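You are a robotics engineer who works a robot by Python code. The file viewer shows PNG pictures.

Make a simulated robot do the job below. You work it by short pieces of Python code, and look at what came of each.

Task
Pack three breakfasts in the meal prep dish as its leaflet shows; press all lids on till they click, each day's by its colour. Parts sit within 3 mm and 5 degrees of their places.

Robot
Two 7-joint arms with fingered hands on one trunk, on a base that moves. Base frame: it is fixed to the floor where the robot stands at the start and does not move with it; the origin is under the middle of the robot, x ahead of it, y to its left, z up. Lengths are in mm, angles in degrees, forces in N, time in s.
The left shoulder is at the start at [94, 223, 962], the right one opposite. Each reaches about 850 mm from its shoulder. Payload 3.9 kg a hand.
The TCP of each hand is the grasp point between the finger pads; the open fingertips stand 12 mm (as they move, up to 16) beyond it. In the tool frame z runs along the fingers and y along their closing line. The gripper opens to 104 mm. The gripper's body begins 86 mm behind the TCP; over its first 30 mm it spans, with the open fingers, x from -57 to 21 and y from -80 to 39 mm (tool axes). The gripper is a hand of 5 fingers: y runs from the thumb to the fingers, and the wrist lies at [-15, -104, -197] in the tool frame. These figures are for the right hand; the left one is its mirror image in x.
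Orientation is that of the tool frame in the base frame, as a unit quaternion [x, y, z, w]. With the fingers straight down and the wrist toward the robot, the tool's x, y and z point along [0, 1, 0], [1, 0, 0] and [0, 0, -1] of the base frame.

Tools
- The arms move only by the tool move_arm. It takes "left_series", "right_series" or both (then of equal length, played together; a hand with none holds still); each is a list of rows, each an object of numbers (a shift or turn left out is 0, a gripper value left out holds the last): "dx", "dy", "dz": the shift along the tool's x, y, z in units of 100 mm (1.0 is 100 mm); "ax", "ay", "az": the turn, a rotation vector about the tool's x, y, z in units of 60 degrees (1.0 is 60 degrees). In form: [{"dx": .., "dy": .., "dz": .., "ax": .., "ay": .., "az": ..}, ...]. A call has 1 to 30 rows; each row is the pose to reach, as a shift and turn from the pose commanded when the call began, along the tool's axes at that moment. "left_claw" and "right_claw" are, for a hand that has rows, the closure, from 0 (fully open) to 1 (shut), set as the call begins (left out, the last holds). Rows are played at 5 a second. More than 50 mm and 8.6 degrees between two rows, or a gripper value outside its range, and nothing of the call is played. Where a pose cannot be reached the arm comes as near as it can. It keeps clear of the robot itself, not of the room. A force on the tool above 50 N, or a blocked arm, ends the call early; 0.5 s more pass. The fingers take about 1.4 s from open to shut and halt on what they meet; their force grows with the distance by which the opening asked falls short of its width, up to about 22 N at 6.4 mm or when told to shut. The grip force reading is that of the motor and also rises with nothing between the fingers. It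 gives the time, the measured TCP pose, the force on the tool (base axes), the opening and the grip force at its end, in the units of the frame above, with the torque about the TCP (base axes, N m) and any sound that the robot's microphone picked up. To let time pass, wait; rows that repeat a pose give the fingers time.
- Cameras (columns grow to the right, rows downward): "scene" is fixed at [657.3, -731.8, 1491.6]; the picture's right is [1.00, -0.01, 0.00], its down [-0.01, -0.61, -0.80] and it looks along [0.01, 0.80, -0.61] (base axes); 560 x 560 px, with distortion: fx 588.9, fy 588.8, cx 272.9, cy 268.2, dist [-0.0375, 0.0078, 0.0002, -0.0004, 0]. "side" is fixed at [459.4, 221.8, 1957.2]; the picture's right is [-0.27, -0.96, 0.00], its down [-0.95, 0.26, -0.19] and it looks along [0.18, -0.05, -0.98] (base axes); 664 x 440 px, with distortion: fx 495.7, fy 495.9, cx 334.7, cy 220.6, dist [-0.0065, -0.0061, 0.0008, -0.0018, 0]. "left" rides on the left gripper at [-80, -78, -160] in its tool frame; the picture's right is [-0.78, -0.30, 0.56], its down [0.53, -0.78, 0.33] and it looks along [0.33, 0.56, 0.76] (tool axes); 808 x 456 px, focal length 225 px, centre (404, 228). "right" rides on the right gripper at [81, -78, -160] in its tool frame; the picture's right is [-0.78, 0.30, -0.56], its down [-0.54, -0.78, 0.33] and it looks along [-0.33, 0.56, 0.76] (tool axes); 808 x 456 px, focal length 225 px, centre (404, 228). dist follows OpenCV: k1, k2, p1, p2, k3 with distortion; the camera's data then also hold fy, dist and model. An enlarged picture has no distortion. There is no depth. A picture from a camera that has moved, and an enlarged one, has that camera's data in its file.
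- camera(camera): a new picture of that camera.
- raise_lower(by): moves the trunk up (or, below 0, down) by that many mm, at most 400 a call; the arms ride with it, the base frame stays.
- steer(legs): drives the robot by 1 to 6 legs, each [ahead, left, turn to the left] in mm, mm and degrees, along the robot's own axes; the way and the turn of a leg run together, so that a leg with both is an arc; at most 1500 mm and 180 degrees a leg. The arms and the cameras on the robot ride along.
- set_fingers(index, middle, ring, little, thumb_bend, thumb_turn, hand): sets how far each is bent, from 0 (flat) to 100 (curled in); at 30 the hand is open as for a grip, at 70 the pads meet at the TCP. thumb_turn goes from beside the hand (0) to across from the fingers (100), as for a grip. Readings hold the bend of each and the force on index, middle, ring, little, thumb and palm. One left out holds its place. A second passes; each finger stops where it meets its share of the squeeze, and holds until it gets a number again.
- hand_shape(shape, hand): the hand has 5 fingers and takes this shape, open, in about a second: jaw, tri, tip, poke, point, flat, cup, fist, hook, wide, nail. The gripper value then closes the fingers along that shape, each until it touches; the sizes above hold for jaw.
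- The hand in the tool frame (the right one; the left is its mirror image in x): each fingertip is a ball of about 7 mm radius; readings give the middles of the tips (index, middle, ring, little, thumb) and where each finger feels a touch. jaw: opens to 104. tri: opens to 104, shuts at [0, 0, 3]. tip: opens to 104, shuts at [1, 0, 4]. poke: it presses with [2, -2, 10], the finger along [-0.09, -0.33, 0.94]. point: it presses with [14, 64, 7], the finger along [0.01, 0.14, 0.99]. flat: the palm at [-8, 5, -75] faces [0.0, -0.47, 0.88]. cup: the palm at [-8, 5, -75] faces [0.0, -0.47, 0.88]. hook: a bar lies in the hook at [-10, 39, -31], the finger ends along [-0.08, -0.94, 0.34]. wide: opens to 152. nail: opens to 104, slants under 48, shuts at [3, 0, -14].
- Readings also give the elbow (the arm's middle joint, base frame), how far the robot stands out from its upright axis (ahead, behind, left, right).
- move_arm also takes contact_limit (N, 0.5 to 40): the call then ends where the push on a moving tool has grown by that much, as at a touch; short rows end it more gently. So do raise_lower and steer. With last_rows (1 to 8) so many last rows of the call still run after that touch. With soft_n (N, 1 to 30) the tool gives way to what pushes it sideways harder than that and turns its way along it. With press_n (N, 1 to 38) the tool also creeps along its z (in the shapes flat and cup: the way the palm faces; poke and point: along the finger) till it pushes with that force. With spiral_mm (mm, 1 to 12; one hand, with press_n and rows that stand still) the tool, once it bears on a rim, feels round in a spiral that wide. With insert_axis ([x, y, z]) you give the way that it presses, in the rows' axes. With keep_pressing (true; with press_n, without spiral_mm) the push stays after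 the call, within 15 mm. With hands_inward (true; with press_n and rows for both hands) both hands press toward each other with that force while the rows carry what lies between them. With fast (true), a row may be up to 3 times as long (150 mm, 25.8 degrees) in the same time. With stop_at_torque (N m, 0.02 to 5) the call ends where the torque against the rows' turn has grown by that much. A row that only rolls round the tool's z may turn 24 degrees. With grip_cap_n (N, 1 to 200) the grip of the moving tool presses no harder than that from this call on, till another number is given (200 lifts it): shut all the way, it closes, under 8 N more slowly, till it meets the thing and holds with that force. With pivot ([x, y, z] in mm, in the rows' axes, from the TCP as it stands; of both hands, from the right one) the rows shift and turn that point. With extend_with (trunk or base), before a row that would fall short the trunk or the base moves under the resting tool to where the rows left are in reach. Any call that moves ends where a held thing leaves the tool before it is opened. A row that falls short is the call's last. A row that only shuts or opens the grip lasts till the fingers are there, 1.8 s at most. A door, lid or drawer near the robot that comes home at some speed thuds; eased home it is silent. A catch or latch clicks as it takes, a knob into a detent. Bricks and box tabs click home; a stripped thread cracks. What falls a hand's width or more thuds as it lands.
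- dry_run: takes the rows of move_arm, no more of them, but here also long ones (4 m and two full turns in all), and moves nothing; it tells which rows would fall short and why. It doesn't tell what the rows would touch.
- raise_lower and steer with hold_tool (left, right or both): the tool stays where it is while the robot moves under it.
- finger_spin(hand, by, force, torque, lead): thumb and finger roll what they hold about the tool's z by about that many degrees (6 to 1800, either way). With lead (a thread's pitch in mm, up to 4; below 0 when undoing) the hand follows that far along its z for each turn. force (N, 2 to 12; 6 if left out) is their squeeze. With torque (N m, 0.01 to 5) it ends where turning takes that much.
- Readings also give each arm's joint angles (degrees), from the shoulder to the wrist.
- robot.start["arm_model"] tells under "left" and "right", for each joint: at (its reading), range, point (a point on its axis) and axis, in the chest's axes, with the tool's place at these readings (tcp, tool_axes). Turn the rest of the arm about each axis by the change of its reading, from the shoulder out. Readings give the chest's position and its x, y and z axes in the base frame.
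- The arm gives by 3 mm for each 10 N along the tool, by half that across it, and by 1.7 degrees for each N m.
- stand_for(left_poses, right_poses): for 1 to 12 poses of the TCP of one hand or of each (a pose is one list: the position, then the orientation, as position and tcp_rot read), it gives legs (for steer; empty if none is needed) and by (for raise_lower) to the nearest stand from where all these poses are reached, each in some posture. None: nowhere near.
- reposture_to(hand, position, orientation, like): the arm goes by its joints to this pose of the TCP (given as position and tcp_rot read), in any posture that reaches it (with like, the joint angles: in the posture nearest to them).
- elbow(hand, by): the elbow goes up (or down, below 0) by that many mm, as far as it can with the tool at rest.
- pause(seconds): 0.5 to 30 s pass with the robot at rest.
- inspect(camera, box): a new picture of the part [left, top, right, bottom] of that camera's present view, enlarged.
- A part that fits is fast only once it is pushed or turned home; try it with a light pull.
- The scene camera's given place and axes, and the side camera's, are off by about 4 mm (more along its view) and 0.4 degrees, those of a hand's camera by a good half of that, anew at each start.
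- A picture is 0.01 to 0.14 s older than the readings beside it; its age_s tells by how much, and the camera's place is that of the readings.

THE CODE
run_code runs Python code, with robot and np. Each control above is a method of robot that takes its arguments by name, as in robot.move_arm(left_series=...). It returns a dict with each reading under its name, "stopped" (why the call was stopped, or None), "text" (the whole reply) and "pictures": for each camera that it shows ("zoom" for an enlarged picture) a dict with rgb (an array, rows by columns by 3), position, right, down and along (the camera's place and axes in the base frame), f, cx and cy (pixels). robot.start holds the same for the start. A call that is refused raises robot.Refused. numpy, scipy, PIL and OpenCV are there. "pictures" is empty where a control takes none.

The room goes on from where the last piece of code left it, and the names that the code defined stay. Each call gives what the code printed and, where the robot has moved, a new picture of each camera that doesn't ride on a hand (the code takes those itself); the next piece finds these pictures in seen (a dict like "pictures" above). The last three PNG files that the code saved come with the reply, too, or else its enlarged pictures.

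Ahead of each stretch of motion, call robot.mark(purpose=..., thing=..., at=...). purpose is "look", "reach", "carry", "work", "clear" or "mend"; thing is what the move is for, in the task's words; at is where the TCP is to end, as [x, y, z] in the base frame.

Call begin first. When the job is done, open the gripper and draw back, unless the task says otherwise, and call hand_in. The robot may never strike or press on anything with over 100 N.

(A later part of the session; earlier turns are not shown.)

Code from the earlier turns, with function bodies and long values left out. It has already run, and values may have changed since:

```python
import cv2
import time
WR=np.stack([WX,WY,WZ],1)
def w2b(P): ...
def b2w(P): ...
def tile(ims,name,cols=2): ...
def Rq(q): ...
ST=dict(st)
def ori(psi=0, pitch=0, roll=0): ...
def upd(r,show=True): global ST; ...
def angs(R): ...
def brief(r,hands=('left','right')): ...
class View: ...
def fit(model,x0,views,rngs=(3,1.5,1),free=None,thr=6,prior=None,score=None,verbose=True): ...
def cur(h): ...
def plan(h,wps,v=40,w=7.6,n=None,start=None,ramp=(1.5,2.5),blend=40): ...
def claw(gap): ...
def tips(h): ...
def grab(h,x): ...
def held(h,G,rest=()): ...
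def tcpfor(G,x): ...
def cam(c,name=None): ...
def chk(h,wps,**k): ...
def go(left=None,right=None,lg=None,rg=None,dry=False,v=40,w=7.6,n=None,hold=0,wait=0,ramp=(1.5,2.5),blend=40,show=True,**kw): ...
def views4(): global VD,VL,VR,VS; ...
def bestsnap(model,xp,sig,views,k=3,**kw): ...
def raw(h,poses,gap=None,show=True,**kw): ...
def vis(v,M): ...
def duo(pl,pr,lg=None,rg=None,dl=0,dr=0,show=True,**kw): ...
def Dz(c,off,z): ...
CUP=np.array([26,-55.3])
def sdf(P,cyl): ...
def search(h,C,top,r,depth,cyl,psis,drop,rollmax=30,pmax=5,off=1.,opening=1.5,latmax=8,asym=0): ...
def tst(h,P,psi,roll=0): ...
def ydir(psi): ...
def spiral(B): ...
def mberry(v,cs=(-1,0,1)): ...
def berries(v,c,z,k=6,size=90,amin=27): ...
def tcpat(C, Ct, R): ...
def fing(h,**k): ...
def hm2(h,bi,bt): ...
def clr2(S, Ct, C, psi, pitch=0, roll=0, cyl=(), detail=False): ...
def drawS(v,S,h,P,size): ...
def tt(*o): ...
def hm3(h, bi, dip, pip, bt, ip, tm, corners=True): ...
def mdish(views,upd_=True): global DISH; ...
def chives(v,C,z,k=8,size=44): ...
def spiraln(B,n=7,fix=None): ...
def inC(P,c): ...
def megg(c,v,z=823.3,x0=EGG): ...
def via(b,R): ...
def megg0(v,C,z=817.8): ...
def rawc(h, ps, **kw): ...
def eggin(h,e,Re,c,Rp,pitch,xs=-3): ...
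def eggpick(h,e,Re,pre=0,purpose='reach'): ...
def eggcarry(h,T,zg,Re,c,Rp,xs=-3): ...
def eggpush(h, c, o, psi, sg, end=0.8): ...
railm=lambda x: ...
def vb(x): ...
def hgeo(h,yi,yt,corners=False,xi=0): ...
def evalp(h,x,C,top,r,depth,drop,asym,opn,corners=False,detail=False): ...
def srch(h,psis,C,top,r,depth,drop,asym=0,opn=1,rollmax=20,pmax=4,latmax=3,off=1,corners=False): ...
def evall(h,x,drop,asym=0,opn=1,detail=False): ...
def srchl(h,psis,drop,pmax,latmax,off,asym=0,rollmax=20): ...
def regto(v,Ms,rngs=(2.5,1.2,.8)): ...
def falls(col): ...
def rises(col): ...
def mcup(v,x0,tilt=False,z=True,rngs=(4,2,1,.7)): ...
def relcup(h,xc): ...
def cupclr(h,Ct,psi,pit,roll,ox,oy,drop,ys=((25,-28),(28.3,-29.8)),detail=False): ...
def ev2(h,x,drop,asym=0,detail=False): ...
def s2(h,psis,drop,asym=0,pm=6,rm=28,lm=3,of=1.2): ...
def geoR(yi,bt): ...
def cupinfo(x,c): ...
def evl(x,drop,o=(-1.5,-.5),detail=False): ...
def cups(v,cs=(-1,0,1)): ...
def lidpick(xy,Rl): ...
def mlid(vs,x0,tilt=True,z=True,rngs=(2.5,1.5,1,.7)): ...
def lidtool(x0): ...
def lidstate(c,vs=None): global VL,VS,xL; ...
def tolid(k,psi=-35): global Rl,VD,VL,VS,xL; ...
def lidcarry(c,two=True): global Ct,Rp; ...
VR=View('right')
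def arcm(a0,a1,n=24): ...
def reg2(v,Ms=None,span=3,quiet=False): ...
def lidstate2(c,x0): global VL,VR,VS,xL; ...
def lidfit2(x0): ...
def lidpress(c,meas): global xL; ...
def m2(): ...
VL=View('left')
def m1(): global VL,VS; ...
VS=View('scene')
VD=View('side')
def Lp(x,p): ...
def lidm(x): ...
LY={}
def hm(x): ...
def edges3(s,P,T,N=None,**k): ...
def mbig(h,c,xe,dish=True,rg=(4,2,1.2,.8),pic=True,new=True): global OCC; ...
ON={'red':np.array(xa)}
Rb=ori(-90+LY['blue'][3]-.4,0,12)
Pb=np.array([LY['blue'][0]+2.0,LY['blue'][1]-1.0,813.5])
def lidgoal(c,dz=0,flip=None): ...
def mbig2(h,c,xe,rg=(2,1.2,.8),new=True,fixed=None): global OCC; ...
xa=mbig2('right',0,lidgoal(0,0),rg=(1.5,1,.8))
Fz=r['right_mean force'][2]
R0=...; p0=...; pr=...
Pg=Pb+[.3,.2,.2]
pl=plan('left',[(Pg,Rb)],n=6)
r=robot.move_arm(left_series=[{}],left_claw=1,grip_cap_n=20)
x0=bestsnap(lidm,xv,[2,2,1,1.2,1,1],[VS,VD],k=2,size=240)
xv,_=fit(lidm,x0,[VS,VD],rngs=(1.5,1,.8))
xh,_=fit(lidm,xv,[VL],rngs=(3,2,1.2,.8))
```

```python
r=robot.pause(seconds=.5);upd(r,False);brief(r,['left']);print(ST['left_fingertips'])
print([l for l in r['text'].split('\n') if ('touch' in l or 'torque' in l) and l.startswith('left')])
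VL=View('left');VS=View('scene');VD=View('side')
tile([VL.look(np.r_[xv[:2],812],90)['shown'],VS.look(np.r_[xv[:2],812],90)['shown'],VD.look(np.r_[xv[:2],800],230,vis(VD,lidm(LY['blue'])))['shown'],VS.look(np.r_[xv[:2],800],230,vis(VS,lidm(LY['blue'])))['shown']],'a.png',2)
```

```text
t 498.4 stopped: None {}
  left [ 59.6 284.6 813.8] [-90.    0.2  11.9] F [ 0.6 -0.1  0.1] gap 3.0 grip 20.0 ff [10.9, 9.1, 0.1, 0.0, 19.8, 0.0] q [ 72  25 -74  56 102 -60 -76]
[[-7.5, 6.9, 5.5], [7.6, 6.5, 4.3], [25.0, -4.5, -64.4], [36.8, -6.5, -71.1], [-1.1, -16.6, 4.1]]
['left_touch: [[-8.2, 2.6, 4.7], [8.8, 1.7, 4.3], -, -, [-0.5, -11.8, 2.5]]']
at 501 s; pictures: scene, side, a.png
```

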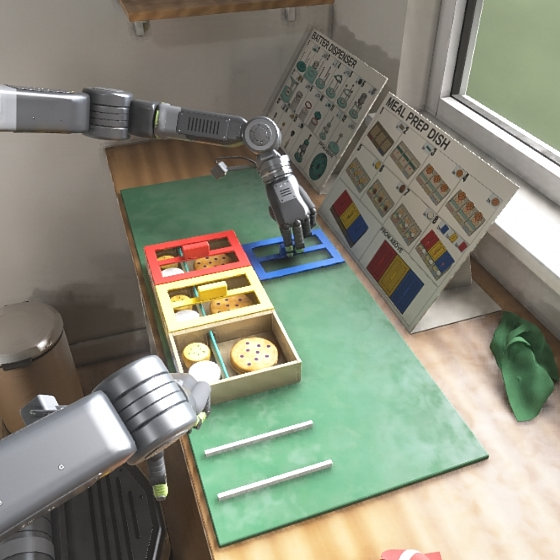

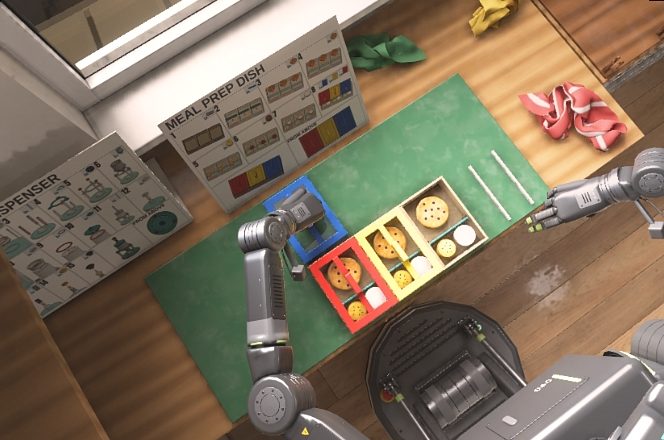

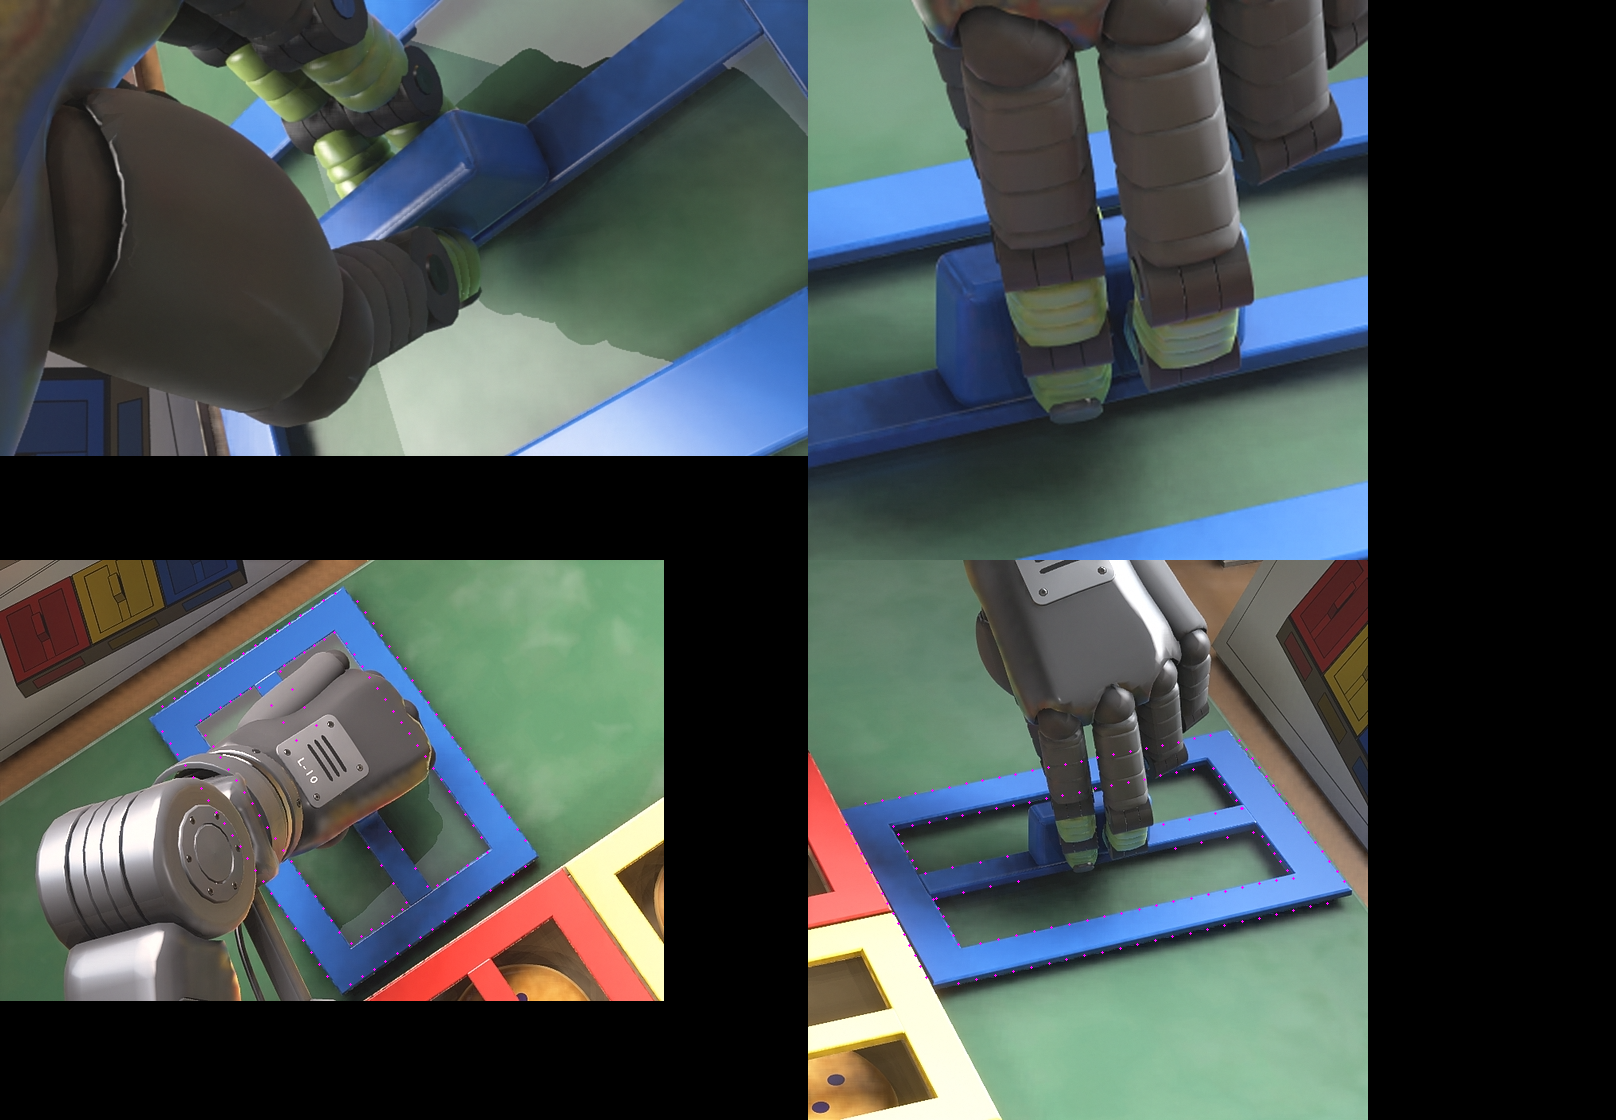

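```python
VD=View('side');VS=View('scene')
x0=bestsnap(lidm,LY['blue']+[-1,0,0,1.5,0,0],[2,2,0,1.5],[VS,VD],k=1,size=240)
for i in range(3):
    VD=View('side');VS=View('scene')
    x0,_=fit(lidm,x0,[VS,VD],rngs=(2.5,1.2,.8))
r=robot.pause(seconds=.5);upd(r,False);brief(r,['left']);print(ST['left_fingertips'])
tile([np.zeros((8,8,3),np.uint8)],'a.png')
```

```text
[180]
[54.52, 284.61, 798.73, 1.19, 0.02, -0.16] [('scene', 138, 0.1), ('side', 127, 0.2)]
[54.87, 284.65, 798.71, 1.01, 0.06, 0.4] [('scene', 129, 0.13), ('side', 128, 0.19)]
[54.6, 286.07, 797.4, -0.77, -0.24, 0.58] [('scene', 90, 0.33), ('side', 60, 0.23)]
t 523.4 stopped: None {}
  left [ 59.5 284.6 813.9] [-90.    0.2  11.9] F [-0.6  0.2  0.1] gap 3.4 grip 20.0 ff [9.9, 9.6, 0.1, 0.1, 19.2, 0.0] q [ 72  25 -74  56 102 -60 -76]
[[-9.2, 6.1, 4.9], [9.4, 7.1, 3.8], [25.0, -4.5, -64.4], [36.8, -6.5, -71.1], [-0.2, -17.1, 3.4]]
at 524 s; pictures: scene, side, a.png
```

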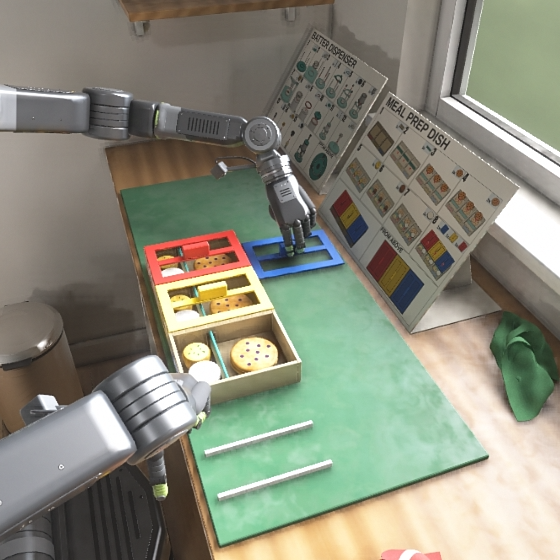

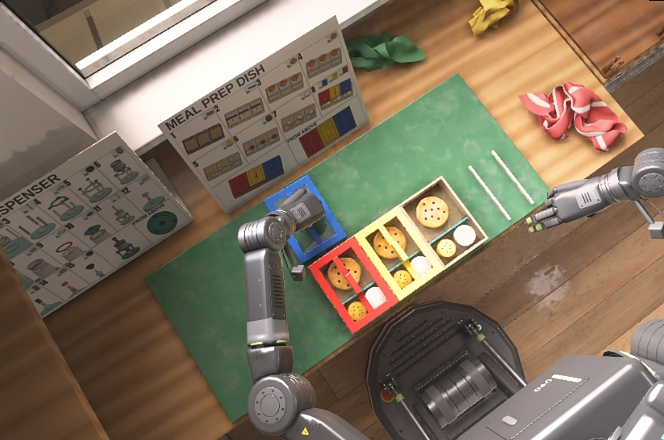

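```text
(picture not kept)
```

```python
p0,R0=cur('left')
robot.mark(purpose='mend',thing='blue lid (WED): steadier grip on its handle',at=list(map(float,w2b(p0+[-4.5,0,0]))))
r=raw('left',[(p0+[d,0,0],R0) for d in(0,0,-1.5,-3.3,-4.3)],gap=30)
time.sleep(.4);VD=View('side');VS=View('scene')
x0=bestsnap(lidm,LY['blue']+[-.5,0,0,0,0,0],[2,2,0,2],[VS,VD],k=2,size=240)
xv,_=fit(lidm,x0,[VS,VD],rngs=(1.5,1,.8))
print(tips('left'));tile([VS.look(np.r_[xv[:2],800],230,vis(VS,lidm(xv)))['shown']],'a.png')
```

```text
t 526.2 stopped: None {}
  left [ 56.  282.6 814.8] [-90.    0.2  12.1] F [0.4 0.3 0. ] gap 31.1 grip 0.2 ff [0.0, 0.1, 0.0, 0.0, 0.0, 0.1] q [ 72  26 -74  56 102 -60 -76]
[171, 171]
[54.37, 284.96, 798.76, -2.51, 0.02, -0.1] [('scene', 131, 0.09), ('side', 131, 0.19)]
[[ 79.4 275.9 809.7]
 [ 77.3 292.6 812.8]
 [ 48.8 295.8 874.1]
 [ 48.  304.3 883.2]
 [ 33.  283.4 812. ]]
at 535 s; pictures: scene, side, a.png
```

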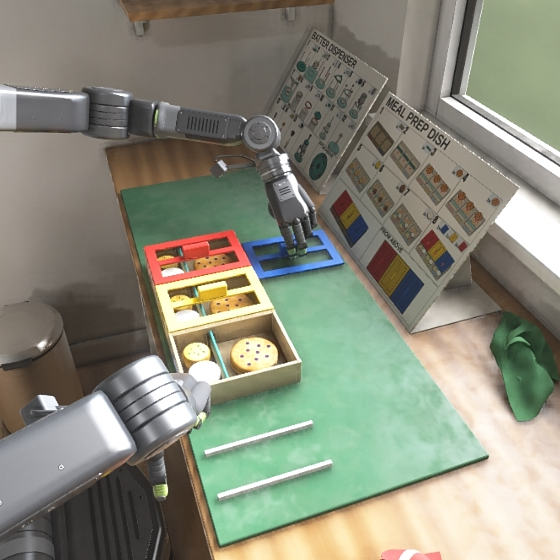

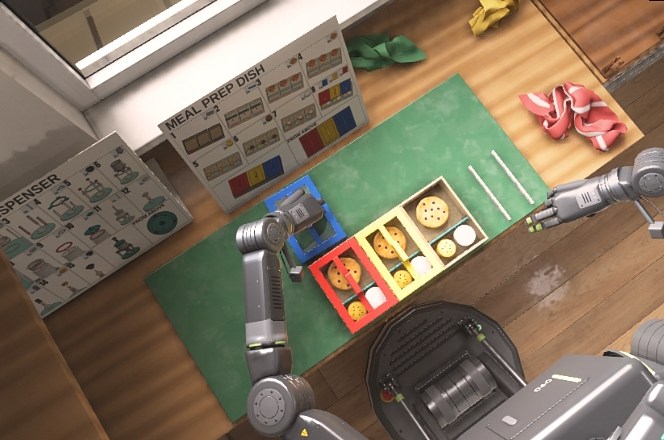

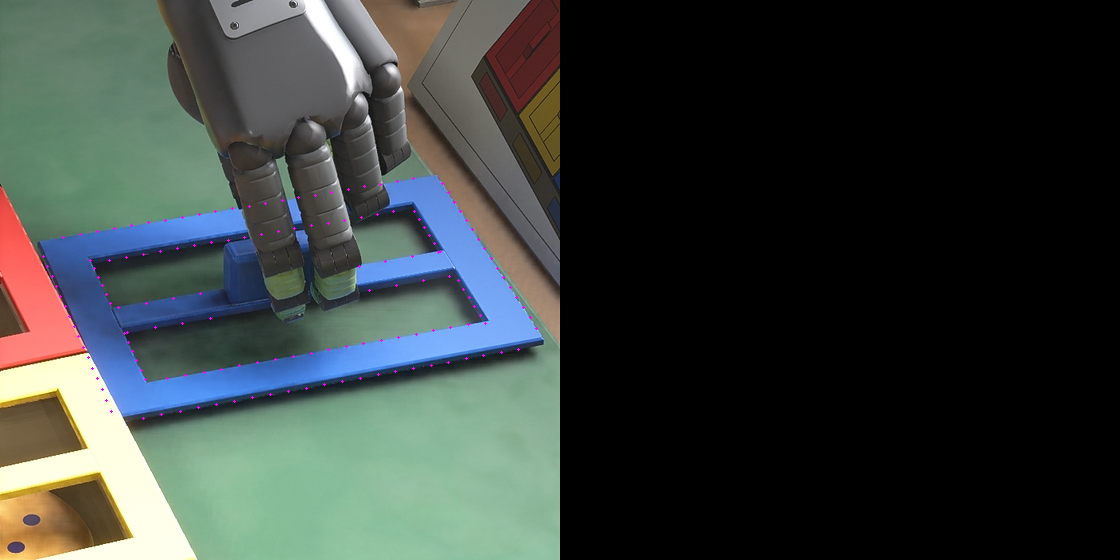

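```python
r=robot.move_arm(left_series=[{}],left_claw=1,grip_cap_n=19);upd(r,False);brief(r,['left']);print(ST['left_fingertips'])
print([l for l in r['text'].split('\n') if 'touch' in l and l.startswith('left')])
z1=robot.inspect(camera='side',box=[250,160,370,270])['pictures']['zoom']['rgb']
time.sleep(1.2)
z2=robot.inspect(camera='side',box=[250,160,370,270])['pictures']['zoom']['rgb']
time.sleep(.7)
z3=robot.inspect(camera='side',box=[250,160,370,270])['pictures']['zoom']['rgb']
d=lambda a,b:np.clip(np.abs(a.astype(int)-b)*3,0,255).astype(np.uint8)
tile([z1,d(z1,z2),d(z2,z3)],'a.png',3)
```

```text
t 538.2 stopped: None {}
  left [ 56.1 282.6 814.9] [-90.    0.2  12.1] F [ 0.5 -0.1  0.6] gap 9.5 grip 19.3 ff [1.9, 2.5, 0.0, 0.1, 4.2, 0.0] q [ 72  26 -74  56 102 -60 -76]
[[-9.7, 10.2, 4.0], [9.2, 11.4, 4.8], [25.3, -7.0, -55.3], [35.6, -7.8, -62.4], [0.3, -14.0, 3.0]]
['left_touch: [[-7.8, 4.5, 3.9], [8.7, 4.5, 4.4], -, -, [-0.8, -9.1, 3.0]]']
at 541 s; pictures: scene, side, a.png
```

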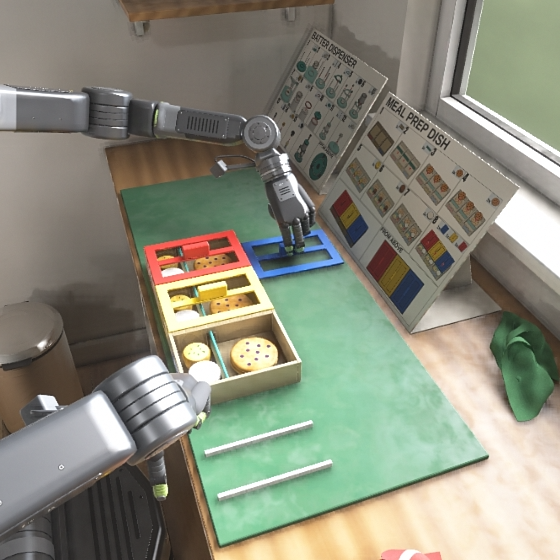

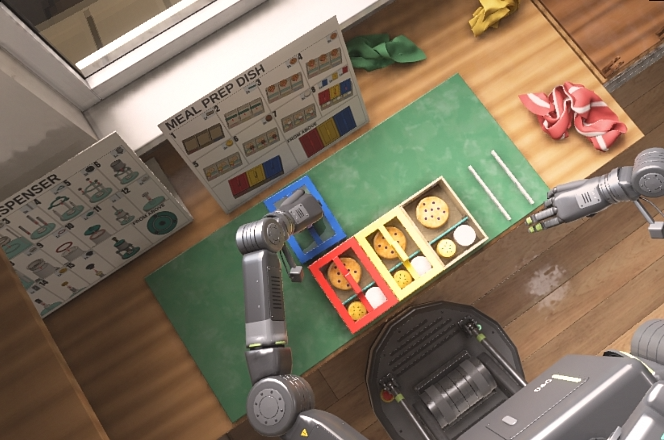

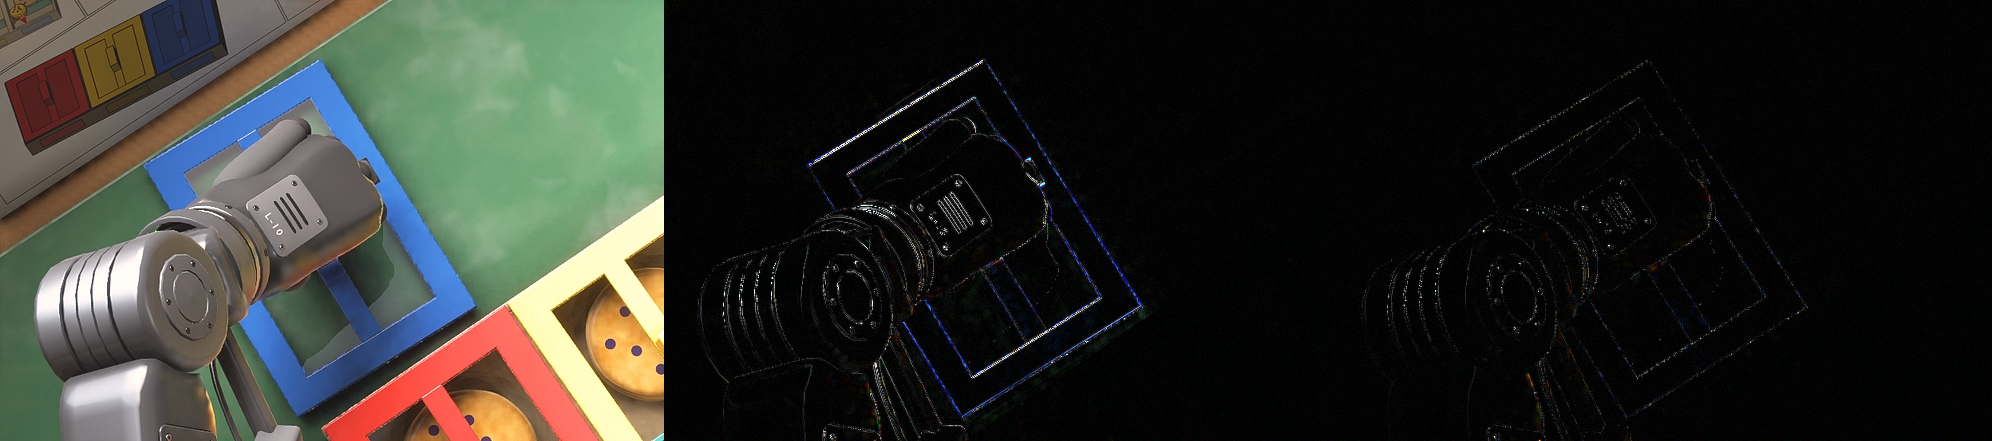

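```python
views4()
x0=bestsnap(lidm,xv+[0,0,0,1,0,0],[2,2,0,1.5],[VS,VD],k=2,size=240)
xv,_=fit(lidm,x0,[VS,VD],rngs=(1.5,1,.8))
xh,_=fit(lidm,xv,[VL],rngs=(3,2,1.2,.8))
OCC=list(ON.values());mdish([VD,VS]);OCC=[]
mberry(VD,(1,));megg(1,VD)
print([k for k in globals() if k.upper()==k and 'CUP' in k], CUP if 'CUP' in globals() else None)
G=grab('left',xv)
Pt,Rt=tcpfor(G,lidgoal(1,15));print(Pt,angs(Rt))
p0,R0=cur('left')
wps=[(p0+[0,0,93],R0,24),(Pt+[0,28,37],Rt,22),(Pt,Rt)]
chk('left',wps,v=34,ramp=(3,3))
ps=plan('left',wps,v=34,ramp=(3,3));print([np.round(p).astype(int).tolist() for p,R_ in ps])
r=robot.pause(seconds=.5);brief(r,['left']);tile([np.zeros((8,8,3),np.uint8)],'a.png')
```

```text
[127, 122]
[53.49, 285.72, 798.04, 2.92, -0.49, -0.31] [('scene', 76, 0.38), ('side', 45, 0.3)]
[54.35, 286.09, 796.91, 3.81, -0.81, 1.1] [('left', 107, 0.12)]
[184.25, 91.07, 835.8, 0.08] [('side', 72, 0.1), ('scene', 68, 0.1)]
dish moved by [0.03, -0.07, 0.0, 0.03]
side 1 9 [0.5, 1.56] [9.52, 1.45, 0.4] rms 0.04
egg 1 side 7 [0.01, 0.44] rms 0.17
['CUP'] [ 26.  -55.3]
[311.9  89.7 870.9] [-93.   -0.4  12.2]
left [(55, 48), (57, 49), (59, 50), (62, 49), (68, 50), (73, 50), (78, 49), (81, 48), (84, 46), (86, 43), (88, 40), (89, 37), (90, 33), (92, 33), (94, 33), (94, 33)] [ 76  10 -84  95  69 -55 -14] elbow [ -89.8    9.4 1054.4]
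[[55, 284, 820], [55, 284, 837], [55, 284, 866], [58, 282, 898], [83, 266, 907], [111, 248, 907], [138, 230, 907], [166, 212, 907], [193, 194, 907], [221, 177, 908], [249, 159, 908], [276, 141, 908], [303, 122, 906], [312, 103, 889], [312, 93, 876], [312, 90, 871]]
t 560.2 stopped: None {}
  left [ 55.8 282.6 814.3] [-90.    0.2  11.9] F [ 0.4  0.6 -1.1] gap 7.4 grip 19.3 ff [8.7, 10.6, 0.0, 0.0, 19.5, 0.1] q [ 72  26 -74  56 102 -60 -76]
at 560 s; pictures: scene, side, a.png
```

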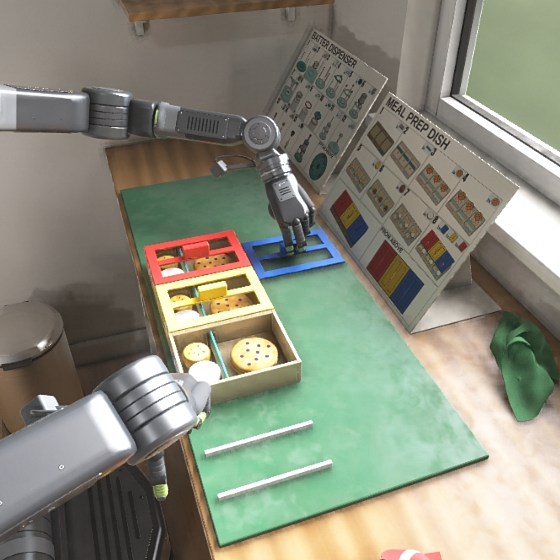

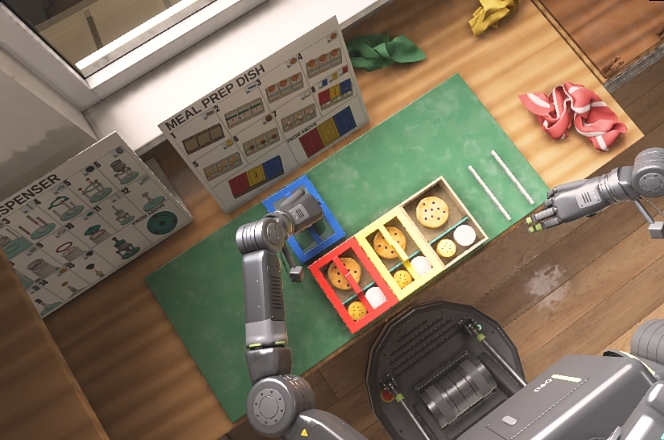

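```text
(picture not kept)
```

```python
Z=[]
for i in range(6):
    Z.append(robot.inspect(camera='side',box=[250,160,370,270])['pictures']['zoom']);time.sleep(.5)
def yawof(z):
    im=z['rgb'].astype(float);m=(im[...,2]>im[...,0]+60)&(im[...,2]>im[...,1]+30)
    ys,xs=np.nonzero(m);C=b2w(z['position'])
    dirs=(z['along'][None]+((xs-z['cx'])/z['f'])[:,None]*z['right']+((ys-z['cy'])/z['f'])[:,None]*z['down'])@WR
    P=C+dirs*((798.7-C[2])/dirs[:,2])[:,None];P=P[(abs(P[:,0]-55)<75)&(abs(P[:,1]-285)<100)]
    (cx,cy),(w,hh),a=cv2.minAreaRect(P[:,:2].astype(np.float32));return round(cx,1),round(cy,1),round(w,1),round(hh,1),round((a+45)%90-45,2)
for z in Z: print(yawof(z))
tile([Z[0]['rgb'],d(Z[0]['rgb'],Z[2]['rgb']),d(Z[2]['rgb'],Z[5]['rgb'])],'a.png',3)
```

```text
(55.3, 282.2, 178.4, 124.8, -0.26)
(55.3, 282.3, 178.2, 124.8, -0.26)
(55.3, 282.3, 178.2, 124.8, -0.26)
(55.3, 282.3, 178.2, 124.8, -0.26)
(55.3, 282.3, 178.3, 124.8, -0.26)
(55.3, 282.3, 178.3, 124.8, -0.26)
at 567 s; pictures: a.png
```

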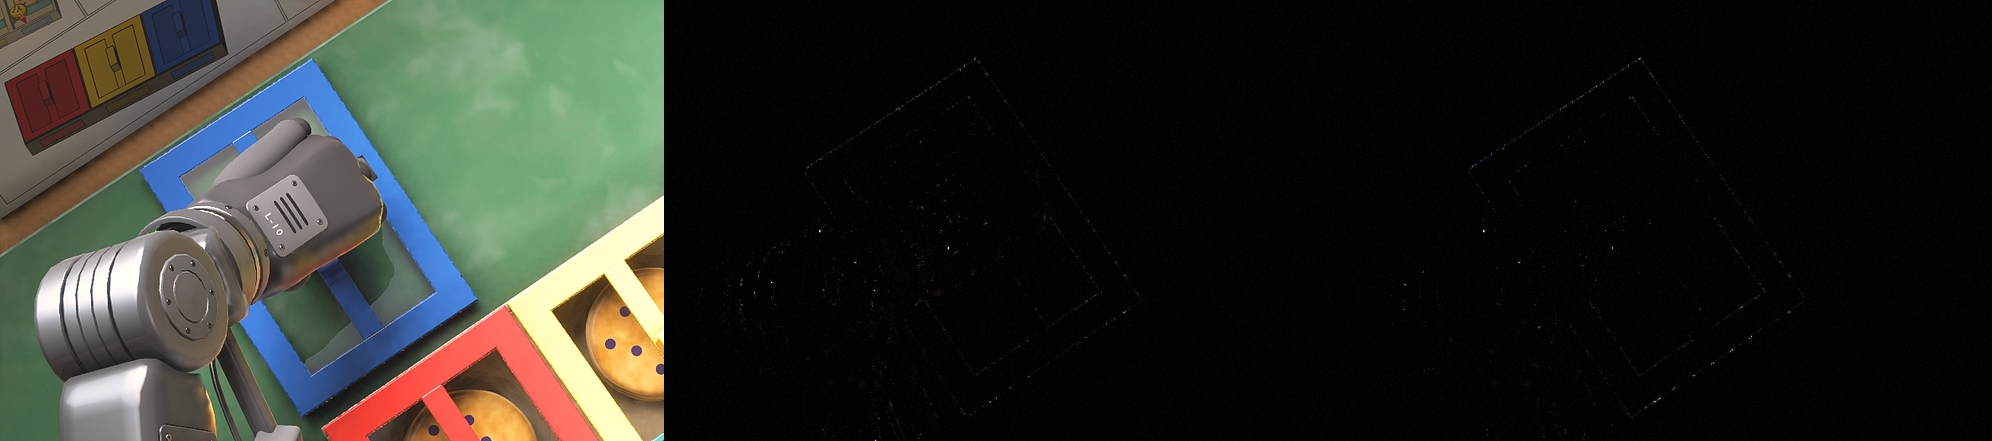

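```python
VS=View('scene');VD=View('side');cam('left')
xv,_=fit(lidm,[55.2,282.4,798.7,-.26,0,0],[VS,VD],rngs=(2,1.2,.8))
G=grab('left',xv)
Pt,Rt=tcpfor(G,lidgoal(1,15));print(Pt,angs(Rt))
assert abs(angs(Rt)[0]+90)<2
robot.mark(purpose='carry',thing='blue lid (WED)',at=list(map(float,w2b(tcpfor(G,lidgoal(1))[0]))))
p0,R0=cur('left')
wps=[(p0+[0,0,93],R0,24),(Pt+[0,28,37],Rt,22),(Pt,Rt)]
r=go(left=wps,v=34,ramp=(3,3))
time.sleep(.7);views4()
xe=held('left',G);print('expected',np.round(xe-lidgoal(1),2).tolist())
x0=bestsnap(lidm,xe,[2,2,2,1.2,1.5,1],[VS,VD],k=2,size=240)
xa=mbig2('left',1,x0,rg=(2,1.2,.8),new=False)
```

```text
[54.25, 280.58, 800.41, 0.48, 0.0, -0.82] [('scene', 100, 0.09), ('side', 65, 0.28)]
[310.5  95.1 868.8] [-90.5   0.1  12.7]
t 578.3 stopped: None {}
  left [311.9  93.  867.9] [-90.4   0.1  12.8] F [ 0.7 -0.2 -0.7] gap 7.0 grip 18.8 ff [9.5, 9.5, 0.0, 0.1, 19.0, 0.0] q [ 79  11 -89  96  68 -52  -8]
  >> ['left_touch: [[-8.1, 5.6, 3.5], [10.1, 4.6, 3.3], -, -, [0.2, -9.3, 3.4]]']
expected [-0.07, -1.85, 15.58, 0.17, 0.16, 0.07]
[180, 179]
[310.08, 94.9, 854.19, 0.52, 1.03, 0.87] [('scene', 126, 0.19), ('side', 108, 0.12)]
[184.24, 91.01, 835.8, -0.05] [('side', 9, 0.22), ('scene', 33, 0.19)]
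dish moved by [-0.01, -0.06, 0.0, -0.12]
reg2 left [(71, [0.7, 0.3, 0.2]), (69, [0.9, 1.7, -0.7]), (68, [0.5, 1.4, -1.0]), (66, [0.7, 0.3, 0.1])] [-0.06, -0.01, -0.21]
[310.37, 94.05, 853.82, -0.45, -1.5, 1.93] [('left', 120, 0.19)]
[310.41, 94.6, 853.29, -0.08, -0.5, 1.74] [('left', 109, 0.34), ('scene', 122, 0.26), ('side', 87, 0.33)]
fixed [-0.47, 3.66, 13.99, 0.44, 1.03, 0.87]
hand [-0.19, 2.82, 13.62, -0.53, -1.5, 1.93]
all [-0.14, 3.37, 13.09, -0.15, -0.5, 1.74]
at 597 s; pictures: scene, side, a.png
```

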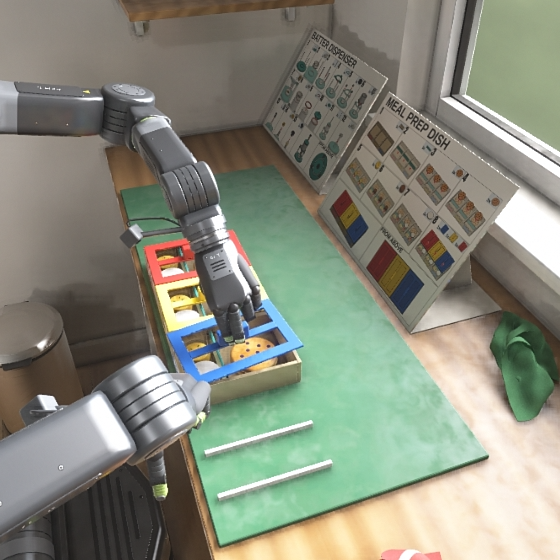

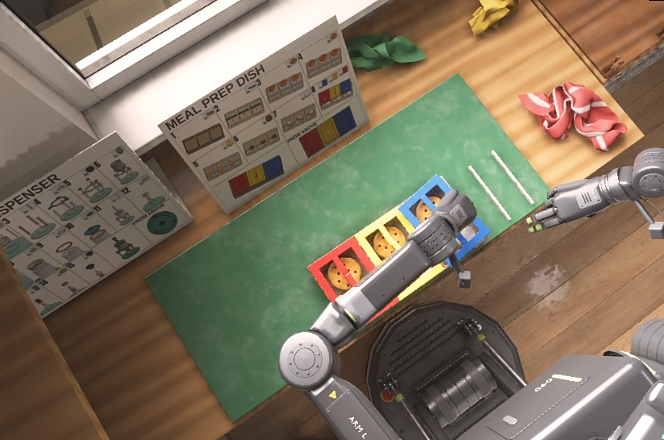

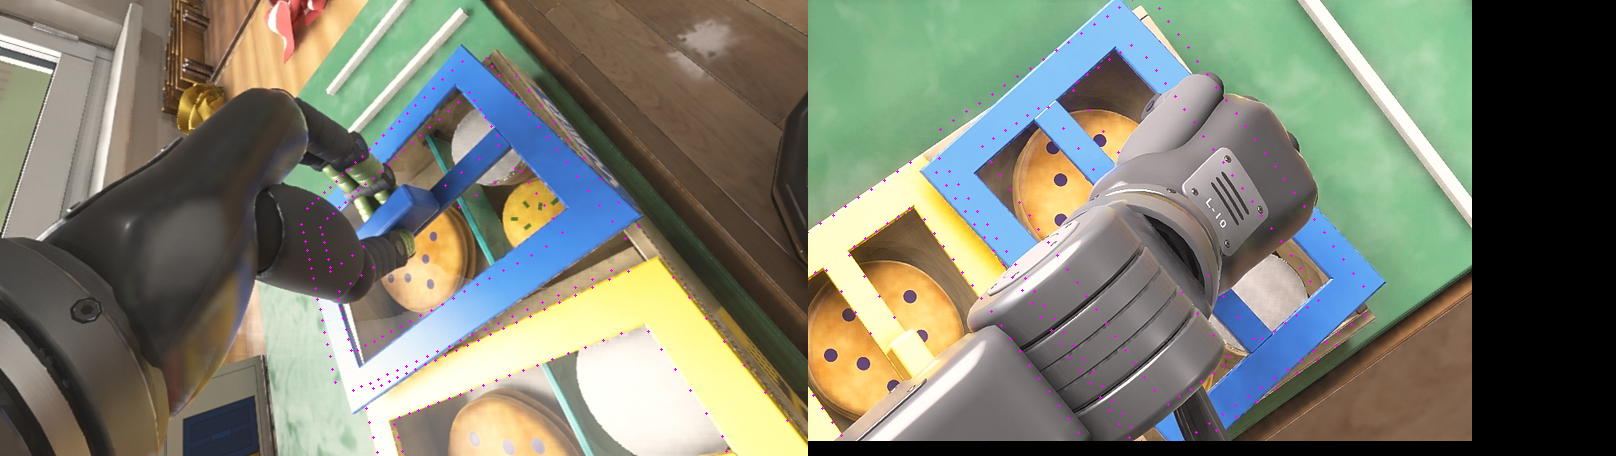

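```python
def blue(z,zp=853.5):
    im=z['rgb'].astype(float);m=(im[...,2]>im[...,0]+60)&(im[...,2]>im[...,1]+25)
    m=cv2.morphologyEx(m.astype(np.uint8),cv2.MORPH_OPEN,np.ones((3,3),np.uint8))
    ys,xs=np.nonzero(m);C=b2w(z['position'])
    dirs=(z['along'][None]+((xs-z['cx'])/z['f'])[:,None]*z['right']+((ys-z['cy'])/z['f'])[:,None]*z['down'])@WR
    P=C+dirs*((zp-C[2])/dirs[:,2])[:,None];P=P[(abs(P[:,0]-310)<95)&(abs(P[:,1]-91)<115)]
    (cx,cy),(w,hh),a=cv2.minAreaRect(P[:,:2].astype(np.float32));return round(cx,1),round(cy,1),round(w,1),round(hh,1),round((a+45)%90-45,2)
for i in range(8):
    r=robot.pause(seconds=.5);upd(r,False)
    z=robot.inspect(camera='side',box=[380,165,510,280])['pictures']['zoom']
    if i==0: print([k for k in r if k.startswith('left')])
    print(r.get('time'),blue(z),[r[k] for k in r if k.startswith('left') and ('opening' in k or 'finger force' in k or 'grip' in k or 'bend' in k)],np.array(r['left_fingertips'])[[0,1,4]].tolist())
tile([z['rgb']],'a.png')
```

```text
['left_position', 'left_tcp_rot', 'left_ft_force', 'left_mean force', 'left_moment', 'left_finger_gap', 'left_gripper_force', 'left_shape', 'left_bend', 'left_finger forces', 'left_fingertips', 'left_touch', 'left_joint angles', 'left_elbow']
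None (313.7, 89.4, 124.2, 178.7, 2.09) [18.9, [67.0, 69.0, 100.0, 100.0, 65.0, 100.0], [7.5, 12.8, 0.0, 0.0, 20.4, 0.0]] [[-9.8, 9.8, 3.4], [6.2, 9.3, 3.8], [-1.4, -13.2, 1.9]]
None (313.6, 89.4, 124.3, 178.8, 2.02) [19.2, [67.0, 69.0, 100.0, 100.0, 65.0, 100.0], [7.6, 12.8, 0.0, 0.1, 20.4, 0.1]] [[-9.8, 9.8, 3.4], [6.2, 9.3, 3.8], [-1.4, -13.2, 1.9]]
None (313.5, 89.0, 124.0, 178.8, 0.86) [18.9, [67.0, 69.0, 100.0, 100.0, 65.0, 100.0], [7.5, 12.9, 0.1, 0.0, 20.4, 0.1]] [[-9.8, 9.8, 3.4], [6.2, 9.3, 3.8], [-1.4, -13.2, 1.9]]
None (314.0, 90.2, 124.1, 178.9, 3.48) [18.4, [66.0, 69.0, 100.0, 100.0, 65.0, 100.0], [7.8, 10.3, 0.1, 0.0, 18.1, 0.0]] [[-9.2, 10.0, 3.8], [8.3, 8.9, 4.0], [-1.3, -13.3, 2.7]]
None (314.1, 91.2, 124.0, 179.2, 3.96) [18.7, [66.0, 69.0, 100.0, 100.0, 65.0, 100.0], [8.5, 10.1, 0.0, 0.0, 18.6, 0.0]] [[-9.1, 11.6, 4.5], [11.4, 9.0, 4.5], [0.4, -13.3, 3.1]]
None (313.6, 91.2, 123.3, 178.9, 1.82) [19.2, [67.0, 68.0, 100.0, 100.0, 65.0, 100.0], [7.6, 10.8, 0.1, 0.1, 18.4, 0.1]] [[-9.2, 9.7, 3.5], [7.3, 10.2, 3.8], [0.1, -14.0, 2.9]]
None (313.8, 91.6, 123.3, 179.3, 1.05) [18.8, [66.0, 69.0, 100.0, 100.0, 65.0, 100.0], [8.2, 10.8, 0.0, 0.0, 18.8, 0.0]] [[-9.3, 10.4, 5.1], [10.0, 10.2, 4.1], [-0.4, -12.5, 3.1]]
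None (313.8, 92.0, 123.8, 179.0, 1.13) [18.8, [67.0, 68.0, 100.0, 100.0, 65.0, 100.0], [8.5, 10.1, 0.0, 0.0, 18.6, 0.1]] [[-8.8, 9.9, 3.8], [11.6, 9.6, 3.5], [1.3, -13.0, 3.1]]
at 608 s; pictures: scene, side, a.png
```

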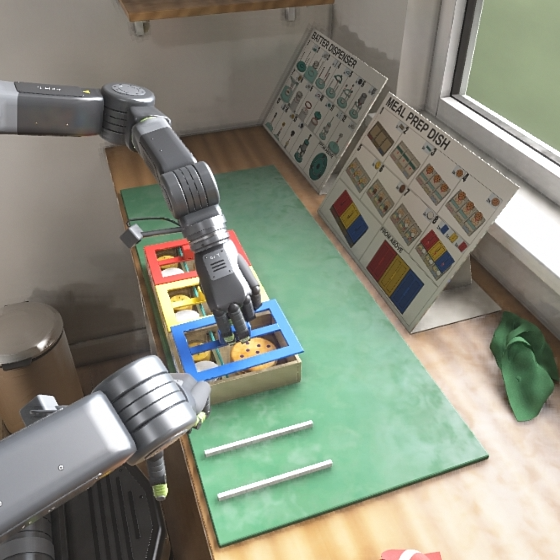

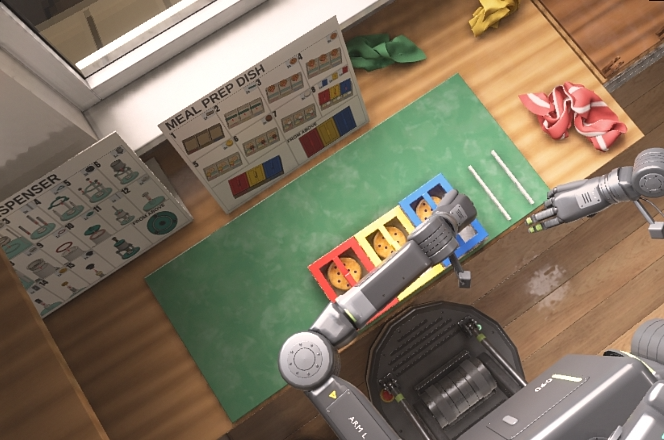

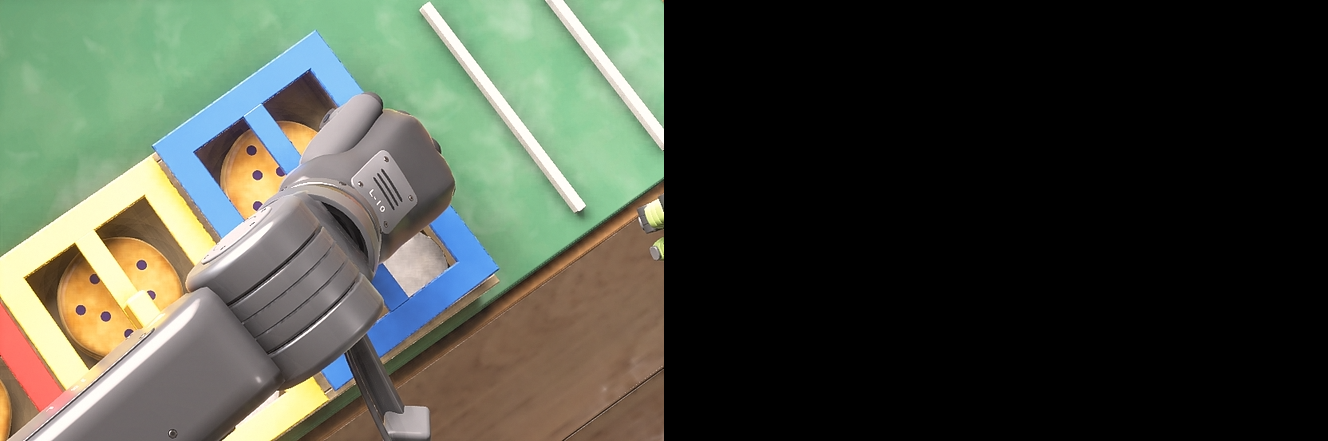

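```python
r=robot.move_arm(left_series=[{}]*3,left_claw=1,grip_cap_n=11);upd(r,False);brief(r,['left'])
for i in range(7):
    time.sleep(.5)
    z=robot.inspect(camera='side',box=[380,165,510,280])['pictures']['zoom']
    print(blue(z))
r=robot.pause(seconds=.5);upd(r,False);brief(r,['left']);print(np.array(r['left_fingertips'])[[0,1,4]].tolist())
tile([z['rgb']],'a.png')
```

```text
t 611.0 stopped: None {}
  left [311.5  92.8 867.7] [-90.3   0.2  12.8] F [ 0.7 -0.4 -0.5] gap 7.8 grip 11.1 ff [5.6, 6.6, 0.0, 0.0, 12.2, 0.0] q [ 79  11 -89  96  68 -52  -8]
(313.8, 90.8, 124.8, 178.8, 2.94)
(313.6, 90.7, 124.1, 178.5, 1.67)
(313.5, 90.8, 124.1, 178.5, 1.51)
(313.6, 90.7, 124.0, 178.5, 1.45)
(313.6, 90.7, 124.0, 178.5, 1.45)
(313.6, 90.7, 124.0, 178.5, 1.45)
(313.6, 90.7, 124.0, 178.5, 1.44)
t 617.9 stopped: None {}
  left [311.5  92.8 867.7] [-90.3   0.2  12.8] F [ 0.5  0.  -0.4] gap 8.3 grip 10.8 ff [5.7, 6.3, 0.0, 0.0, 11.8, 0.0] q [ 79  11 -89  96  68 -52  -8]
[[-8.8, 9.9, 3.8], [8.8, 9.2, 4.2], [0.3, -14.0, 3.2]]
at 618 s; pictures: scene, side, a.png
```

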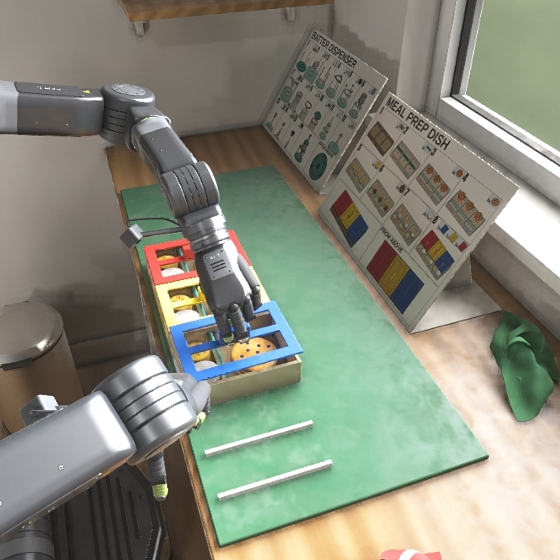

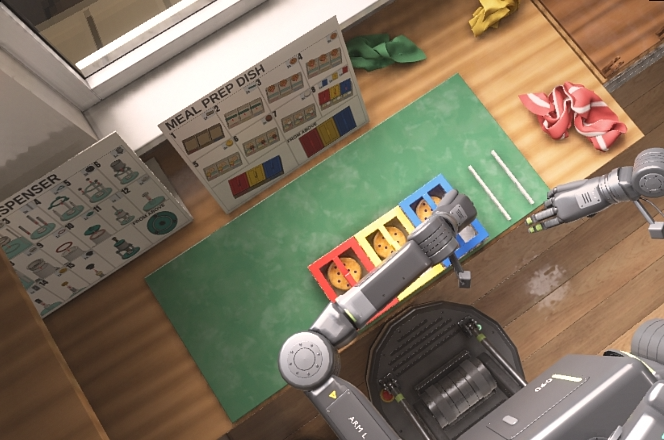

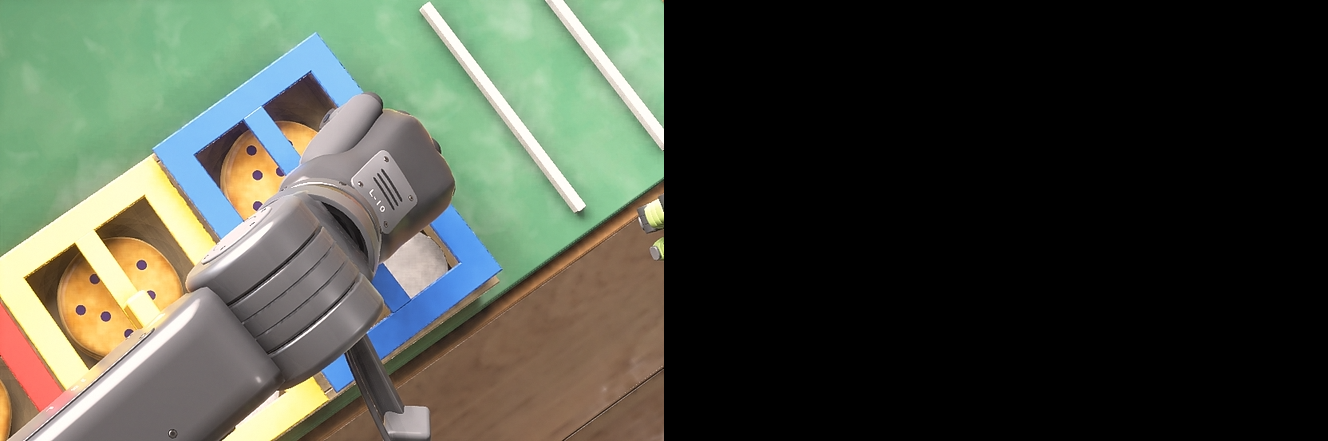

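```python
views4()
x0=bestsnap(lidm,lidgoal(1,14)+[0,2,0,1.5,0,1],[2,2,2,1,1.5,1.5],[VS,VD],k=3,size=240)
xa=mbig2('left',1,x0,rg=(2,1.2,.8),new=False)
```

```text
[166, 168, 168]
[309.38, 95.04, 853.89, 2.42, 1.08, 1.35] [('scene', 132, 0.09), ('side', 109, 0.16)]
[184.21, 91.13, 835.8, -0.11] [('side', 8, 0.21), ('scene', 31, 0.14)]
dish moved by [-0.04, 0.07, 0.0, -0.19]
reg2 left [(79, [0.6, 1.5, -0.8]), (66, [0.8, 0.3, 0.1]), (65, [0.7, 0.3, 0.0]), (59, [1.0, 0.3, -0.4])] [-0.04, 0.01, -0.31]
[310.16, 96.09, 852.87, 1.45, 0.77, 1.99] [('left', 125, 0.08)]
[309.58, 95.06, 854.12, 2.24, 1.1, 1.56] [('left', 108, 0.33), ('scene', 132, 0.1), ('side', 111, 0.16)]
fixed [-1.17, 3.81, 13.69, 2.35, 1.08, 1.35]
hand [-0.39, 4.86, 12.67, 1.37, 0.77, 1.99]
all [-0.97, 3.82, 13.92, 2.16, 1.1, 1.56]
at 638 s; pictures: a.png
```

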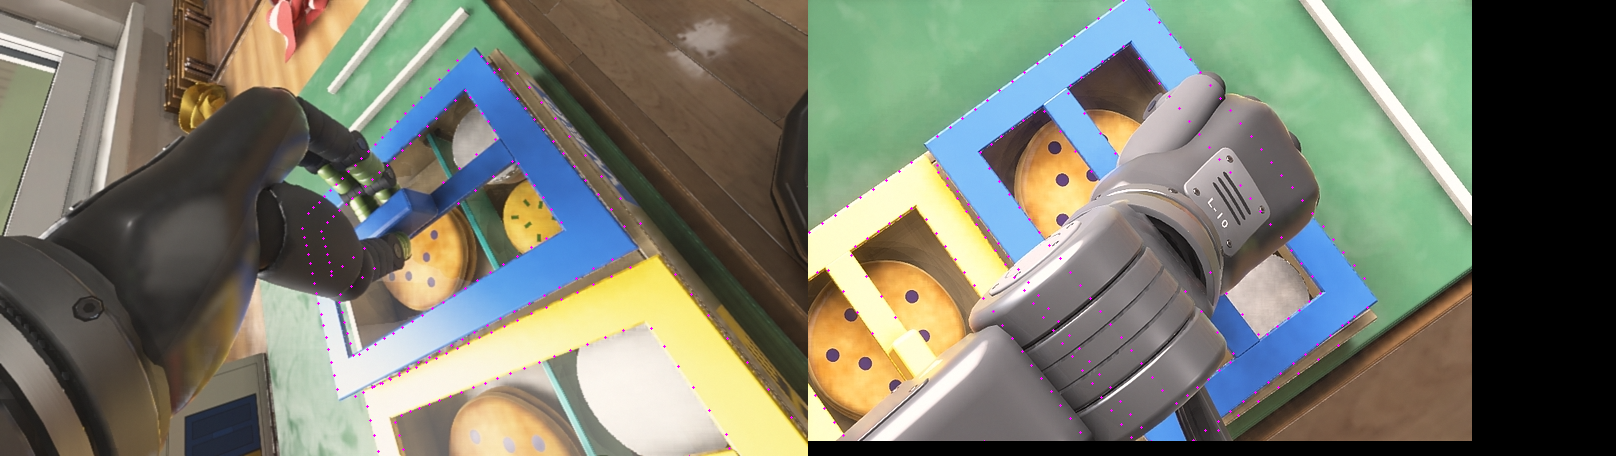

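```python
for i in range(6):
    z=robot.inspect(camera='side',box=[380,165,510,280])['pictures']['zoom']
    print(blue(z));time.sleep(.6)
views4()
xf,_=fit(lidm,xa,[VS,VD],rngs=(2,1.2,.8))
xh,_=fit(lidm,xa,[VL],rngs=(3,2,1.2,.8))
xr,_=fit(lidm,xa,[VR],rngs=(4,2,1.2,.8))
xy_,_=fit(lidm,ON['yellow'],[VL],rngs=(3,2,1.2,.8));print('yellow in left cam',np.round(xy_-ON['yellow'],2).tolist())
tile([VR.look(xa[:3],230,vis(VR,lidm(xr)))['shown'],VS.look(xa[:3],230,vis(VS,lidm(xf)))['shown']],'a.png')
```

```text
(313.6, 91.8, 124.5, 179.0, 1.3)
(313.6, 91.8, 124.6, 178.9, 1.34)
(313.6, 91.8, 124.6, 178.9, 1.34)
(313.6, 91.8, 124.7, 178.9, 1.34)
(313.6, 91.8, 124.6, 178.9, 1.34)
(313.6, 91.9, 179.0, 124.0, -0.24)
[309.71, 95.12, 853.65, 0.78, 1.16, 1.98] [('scene', 136, 0.06), ('side', 103, 0.14)]
[308.94, 94.95, 853.61, 0.94, 1.11, 1.92] [('left', 122, 0.09)]
[313.21, 93.9, 858.03, 0.16, 0.35, 2.07] [('right', 89, 0.15)]
[183.0, 90.54, 841.53, 180.42, -0.65, 0.52] [('left', 76, 0.14)]
yellow in left cam [-1.3, -0.79, 1.21, 0.34, -0.61, 0.47]
at 656 s; pictures: a.png
```

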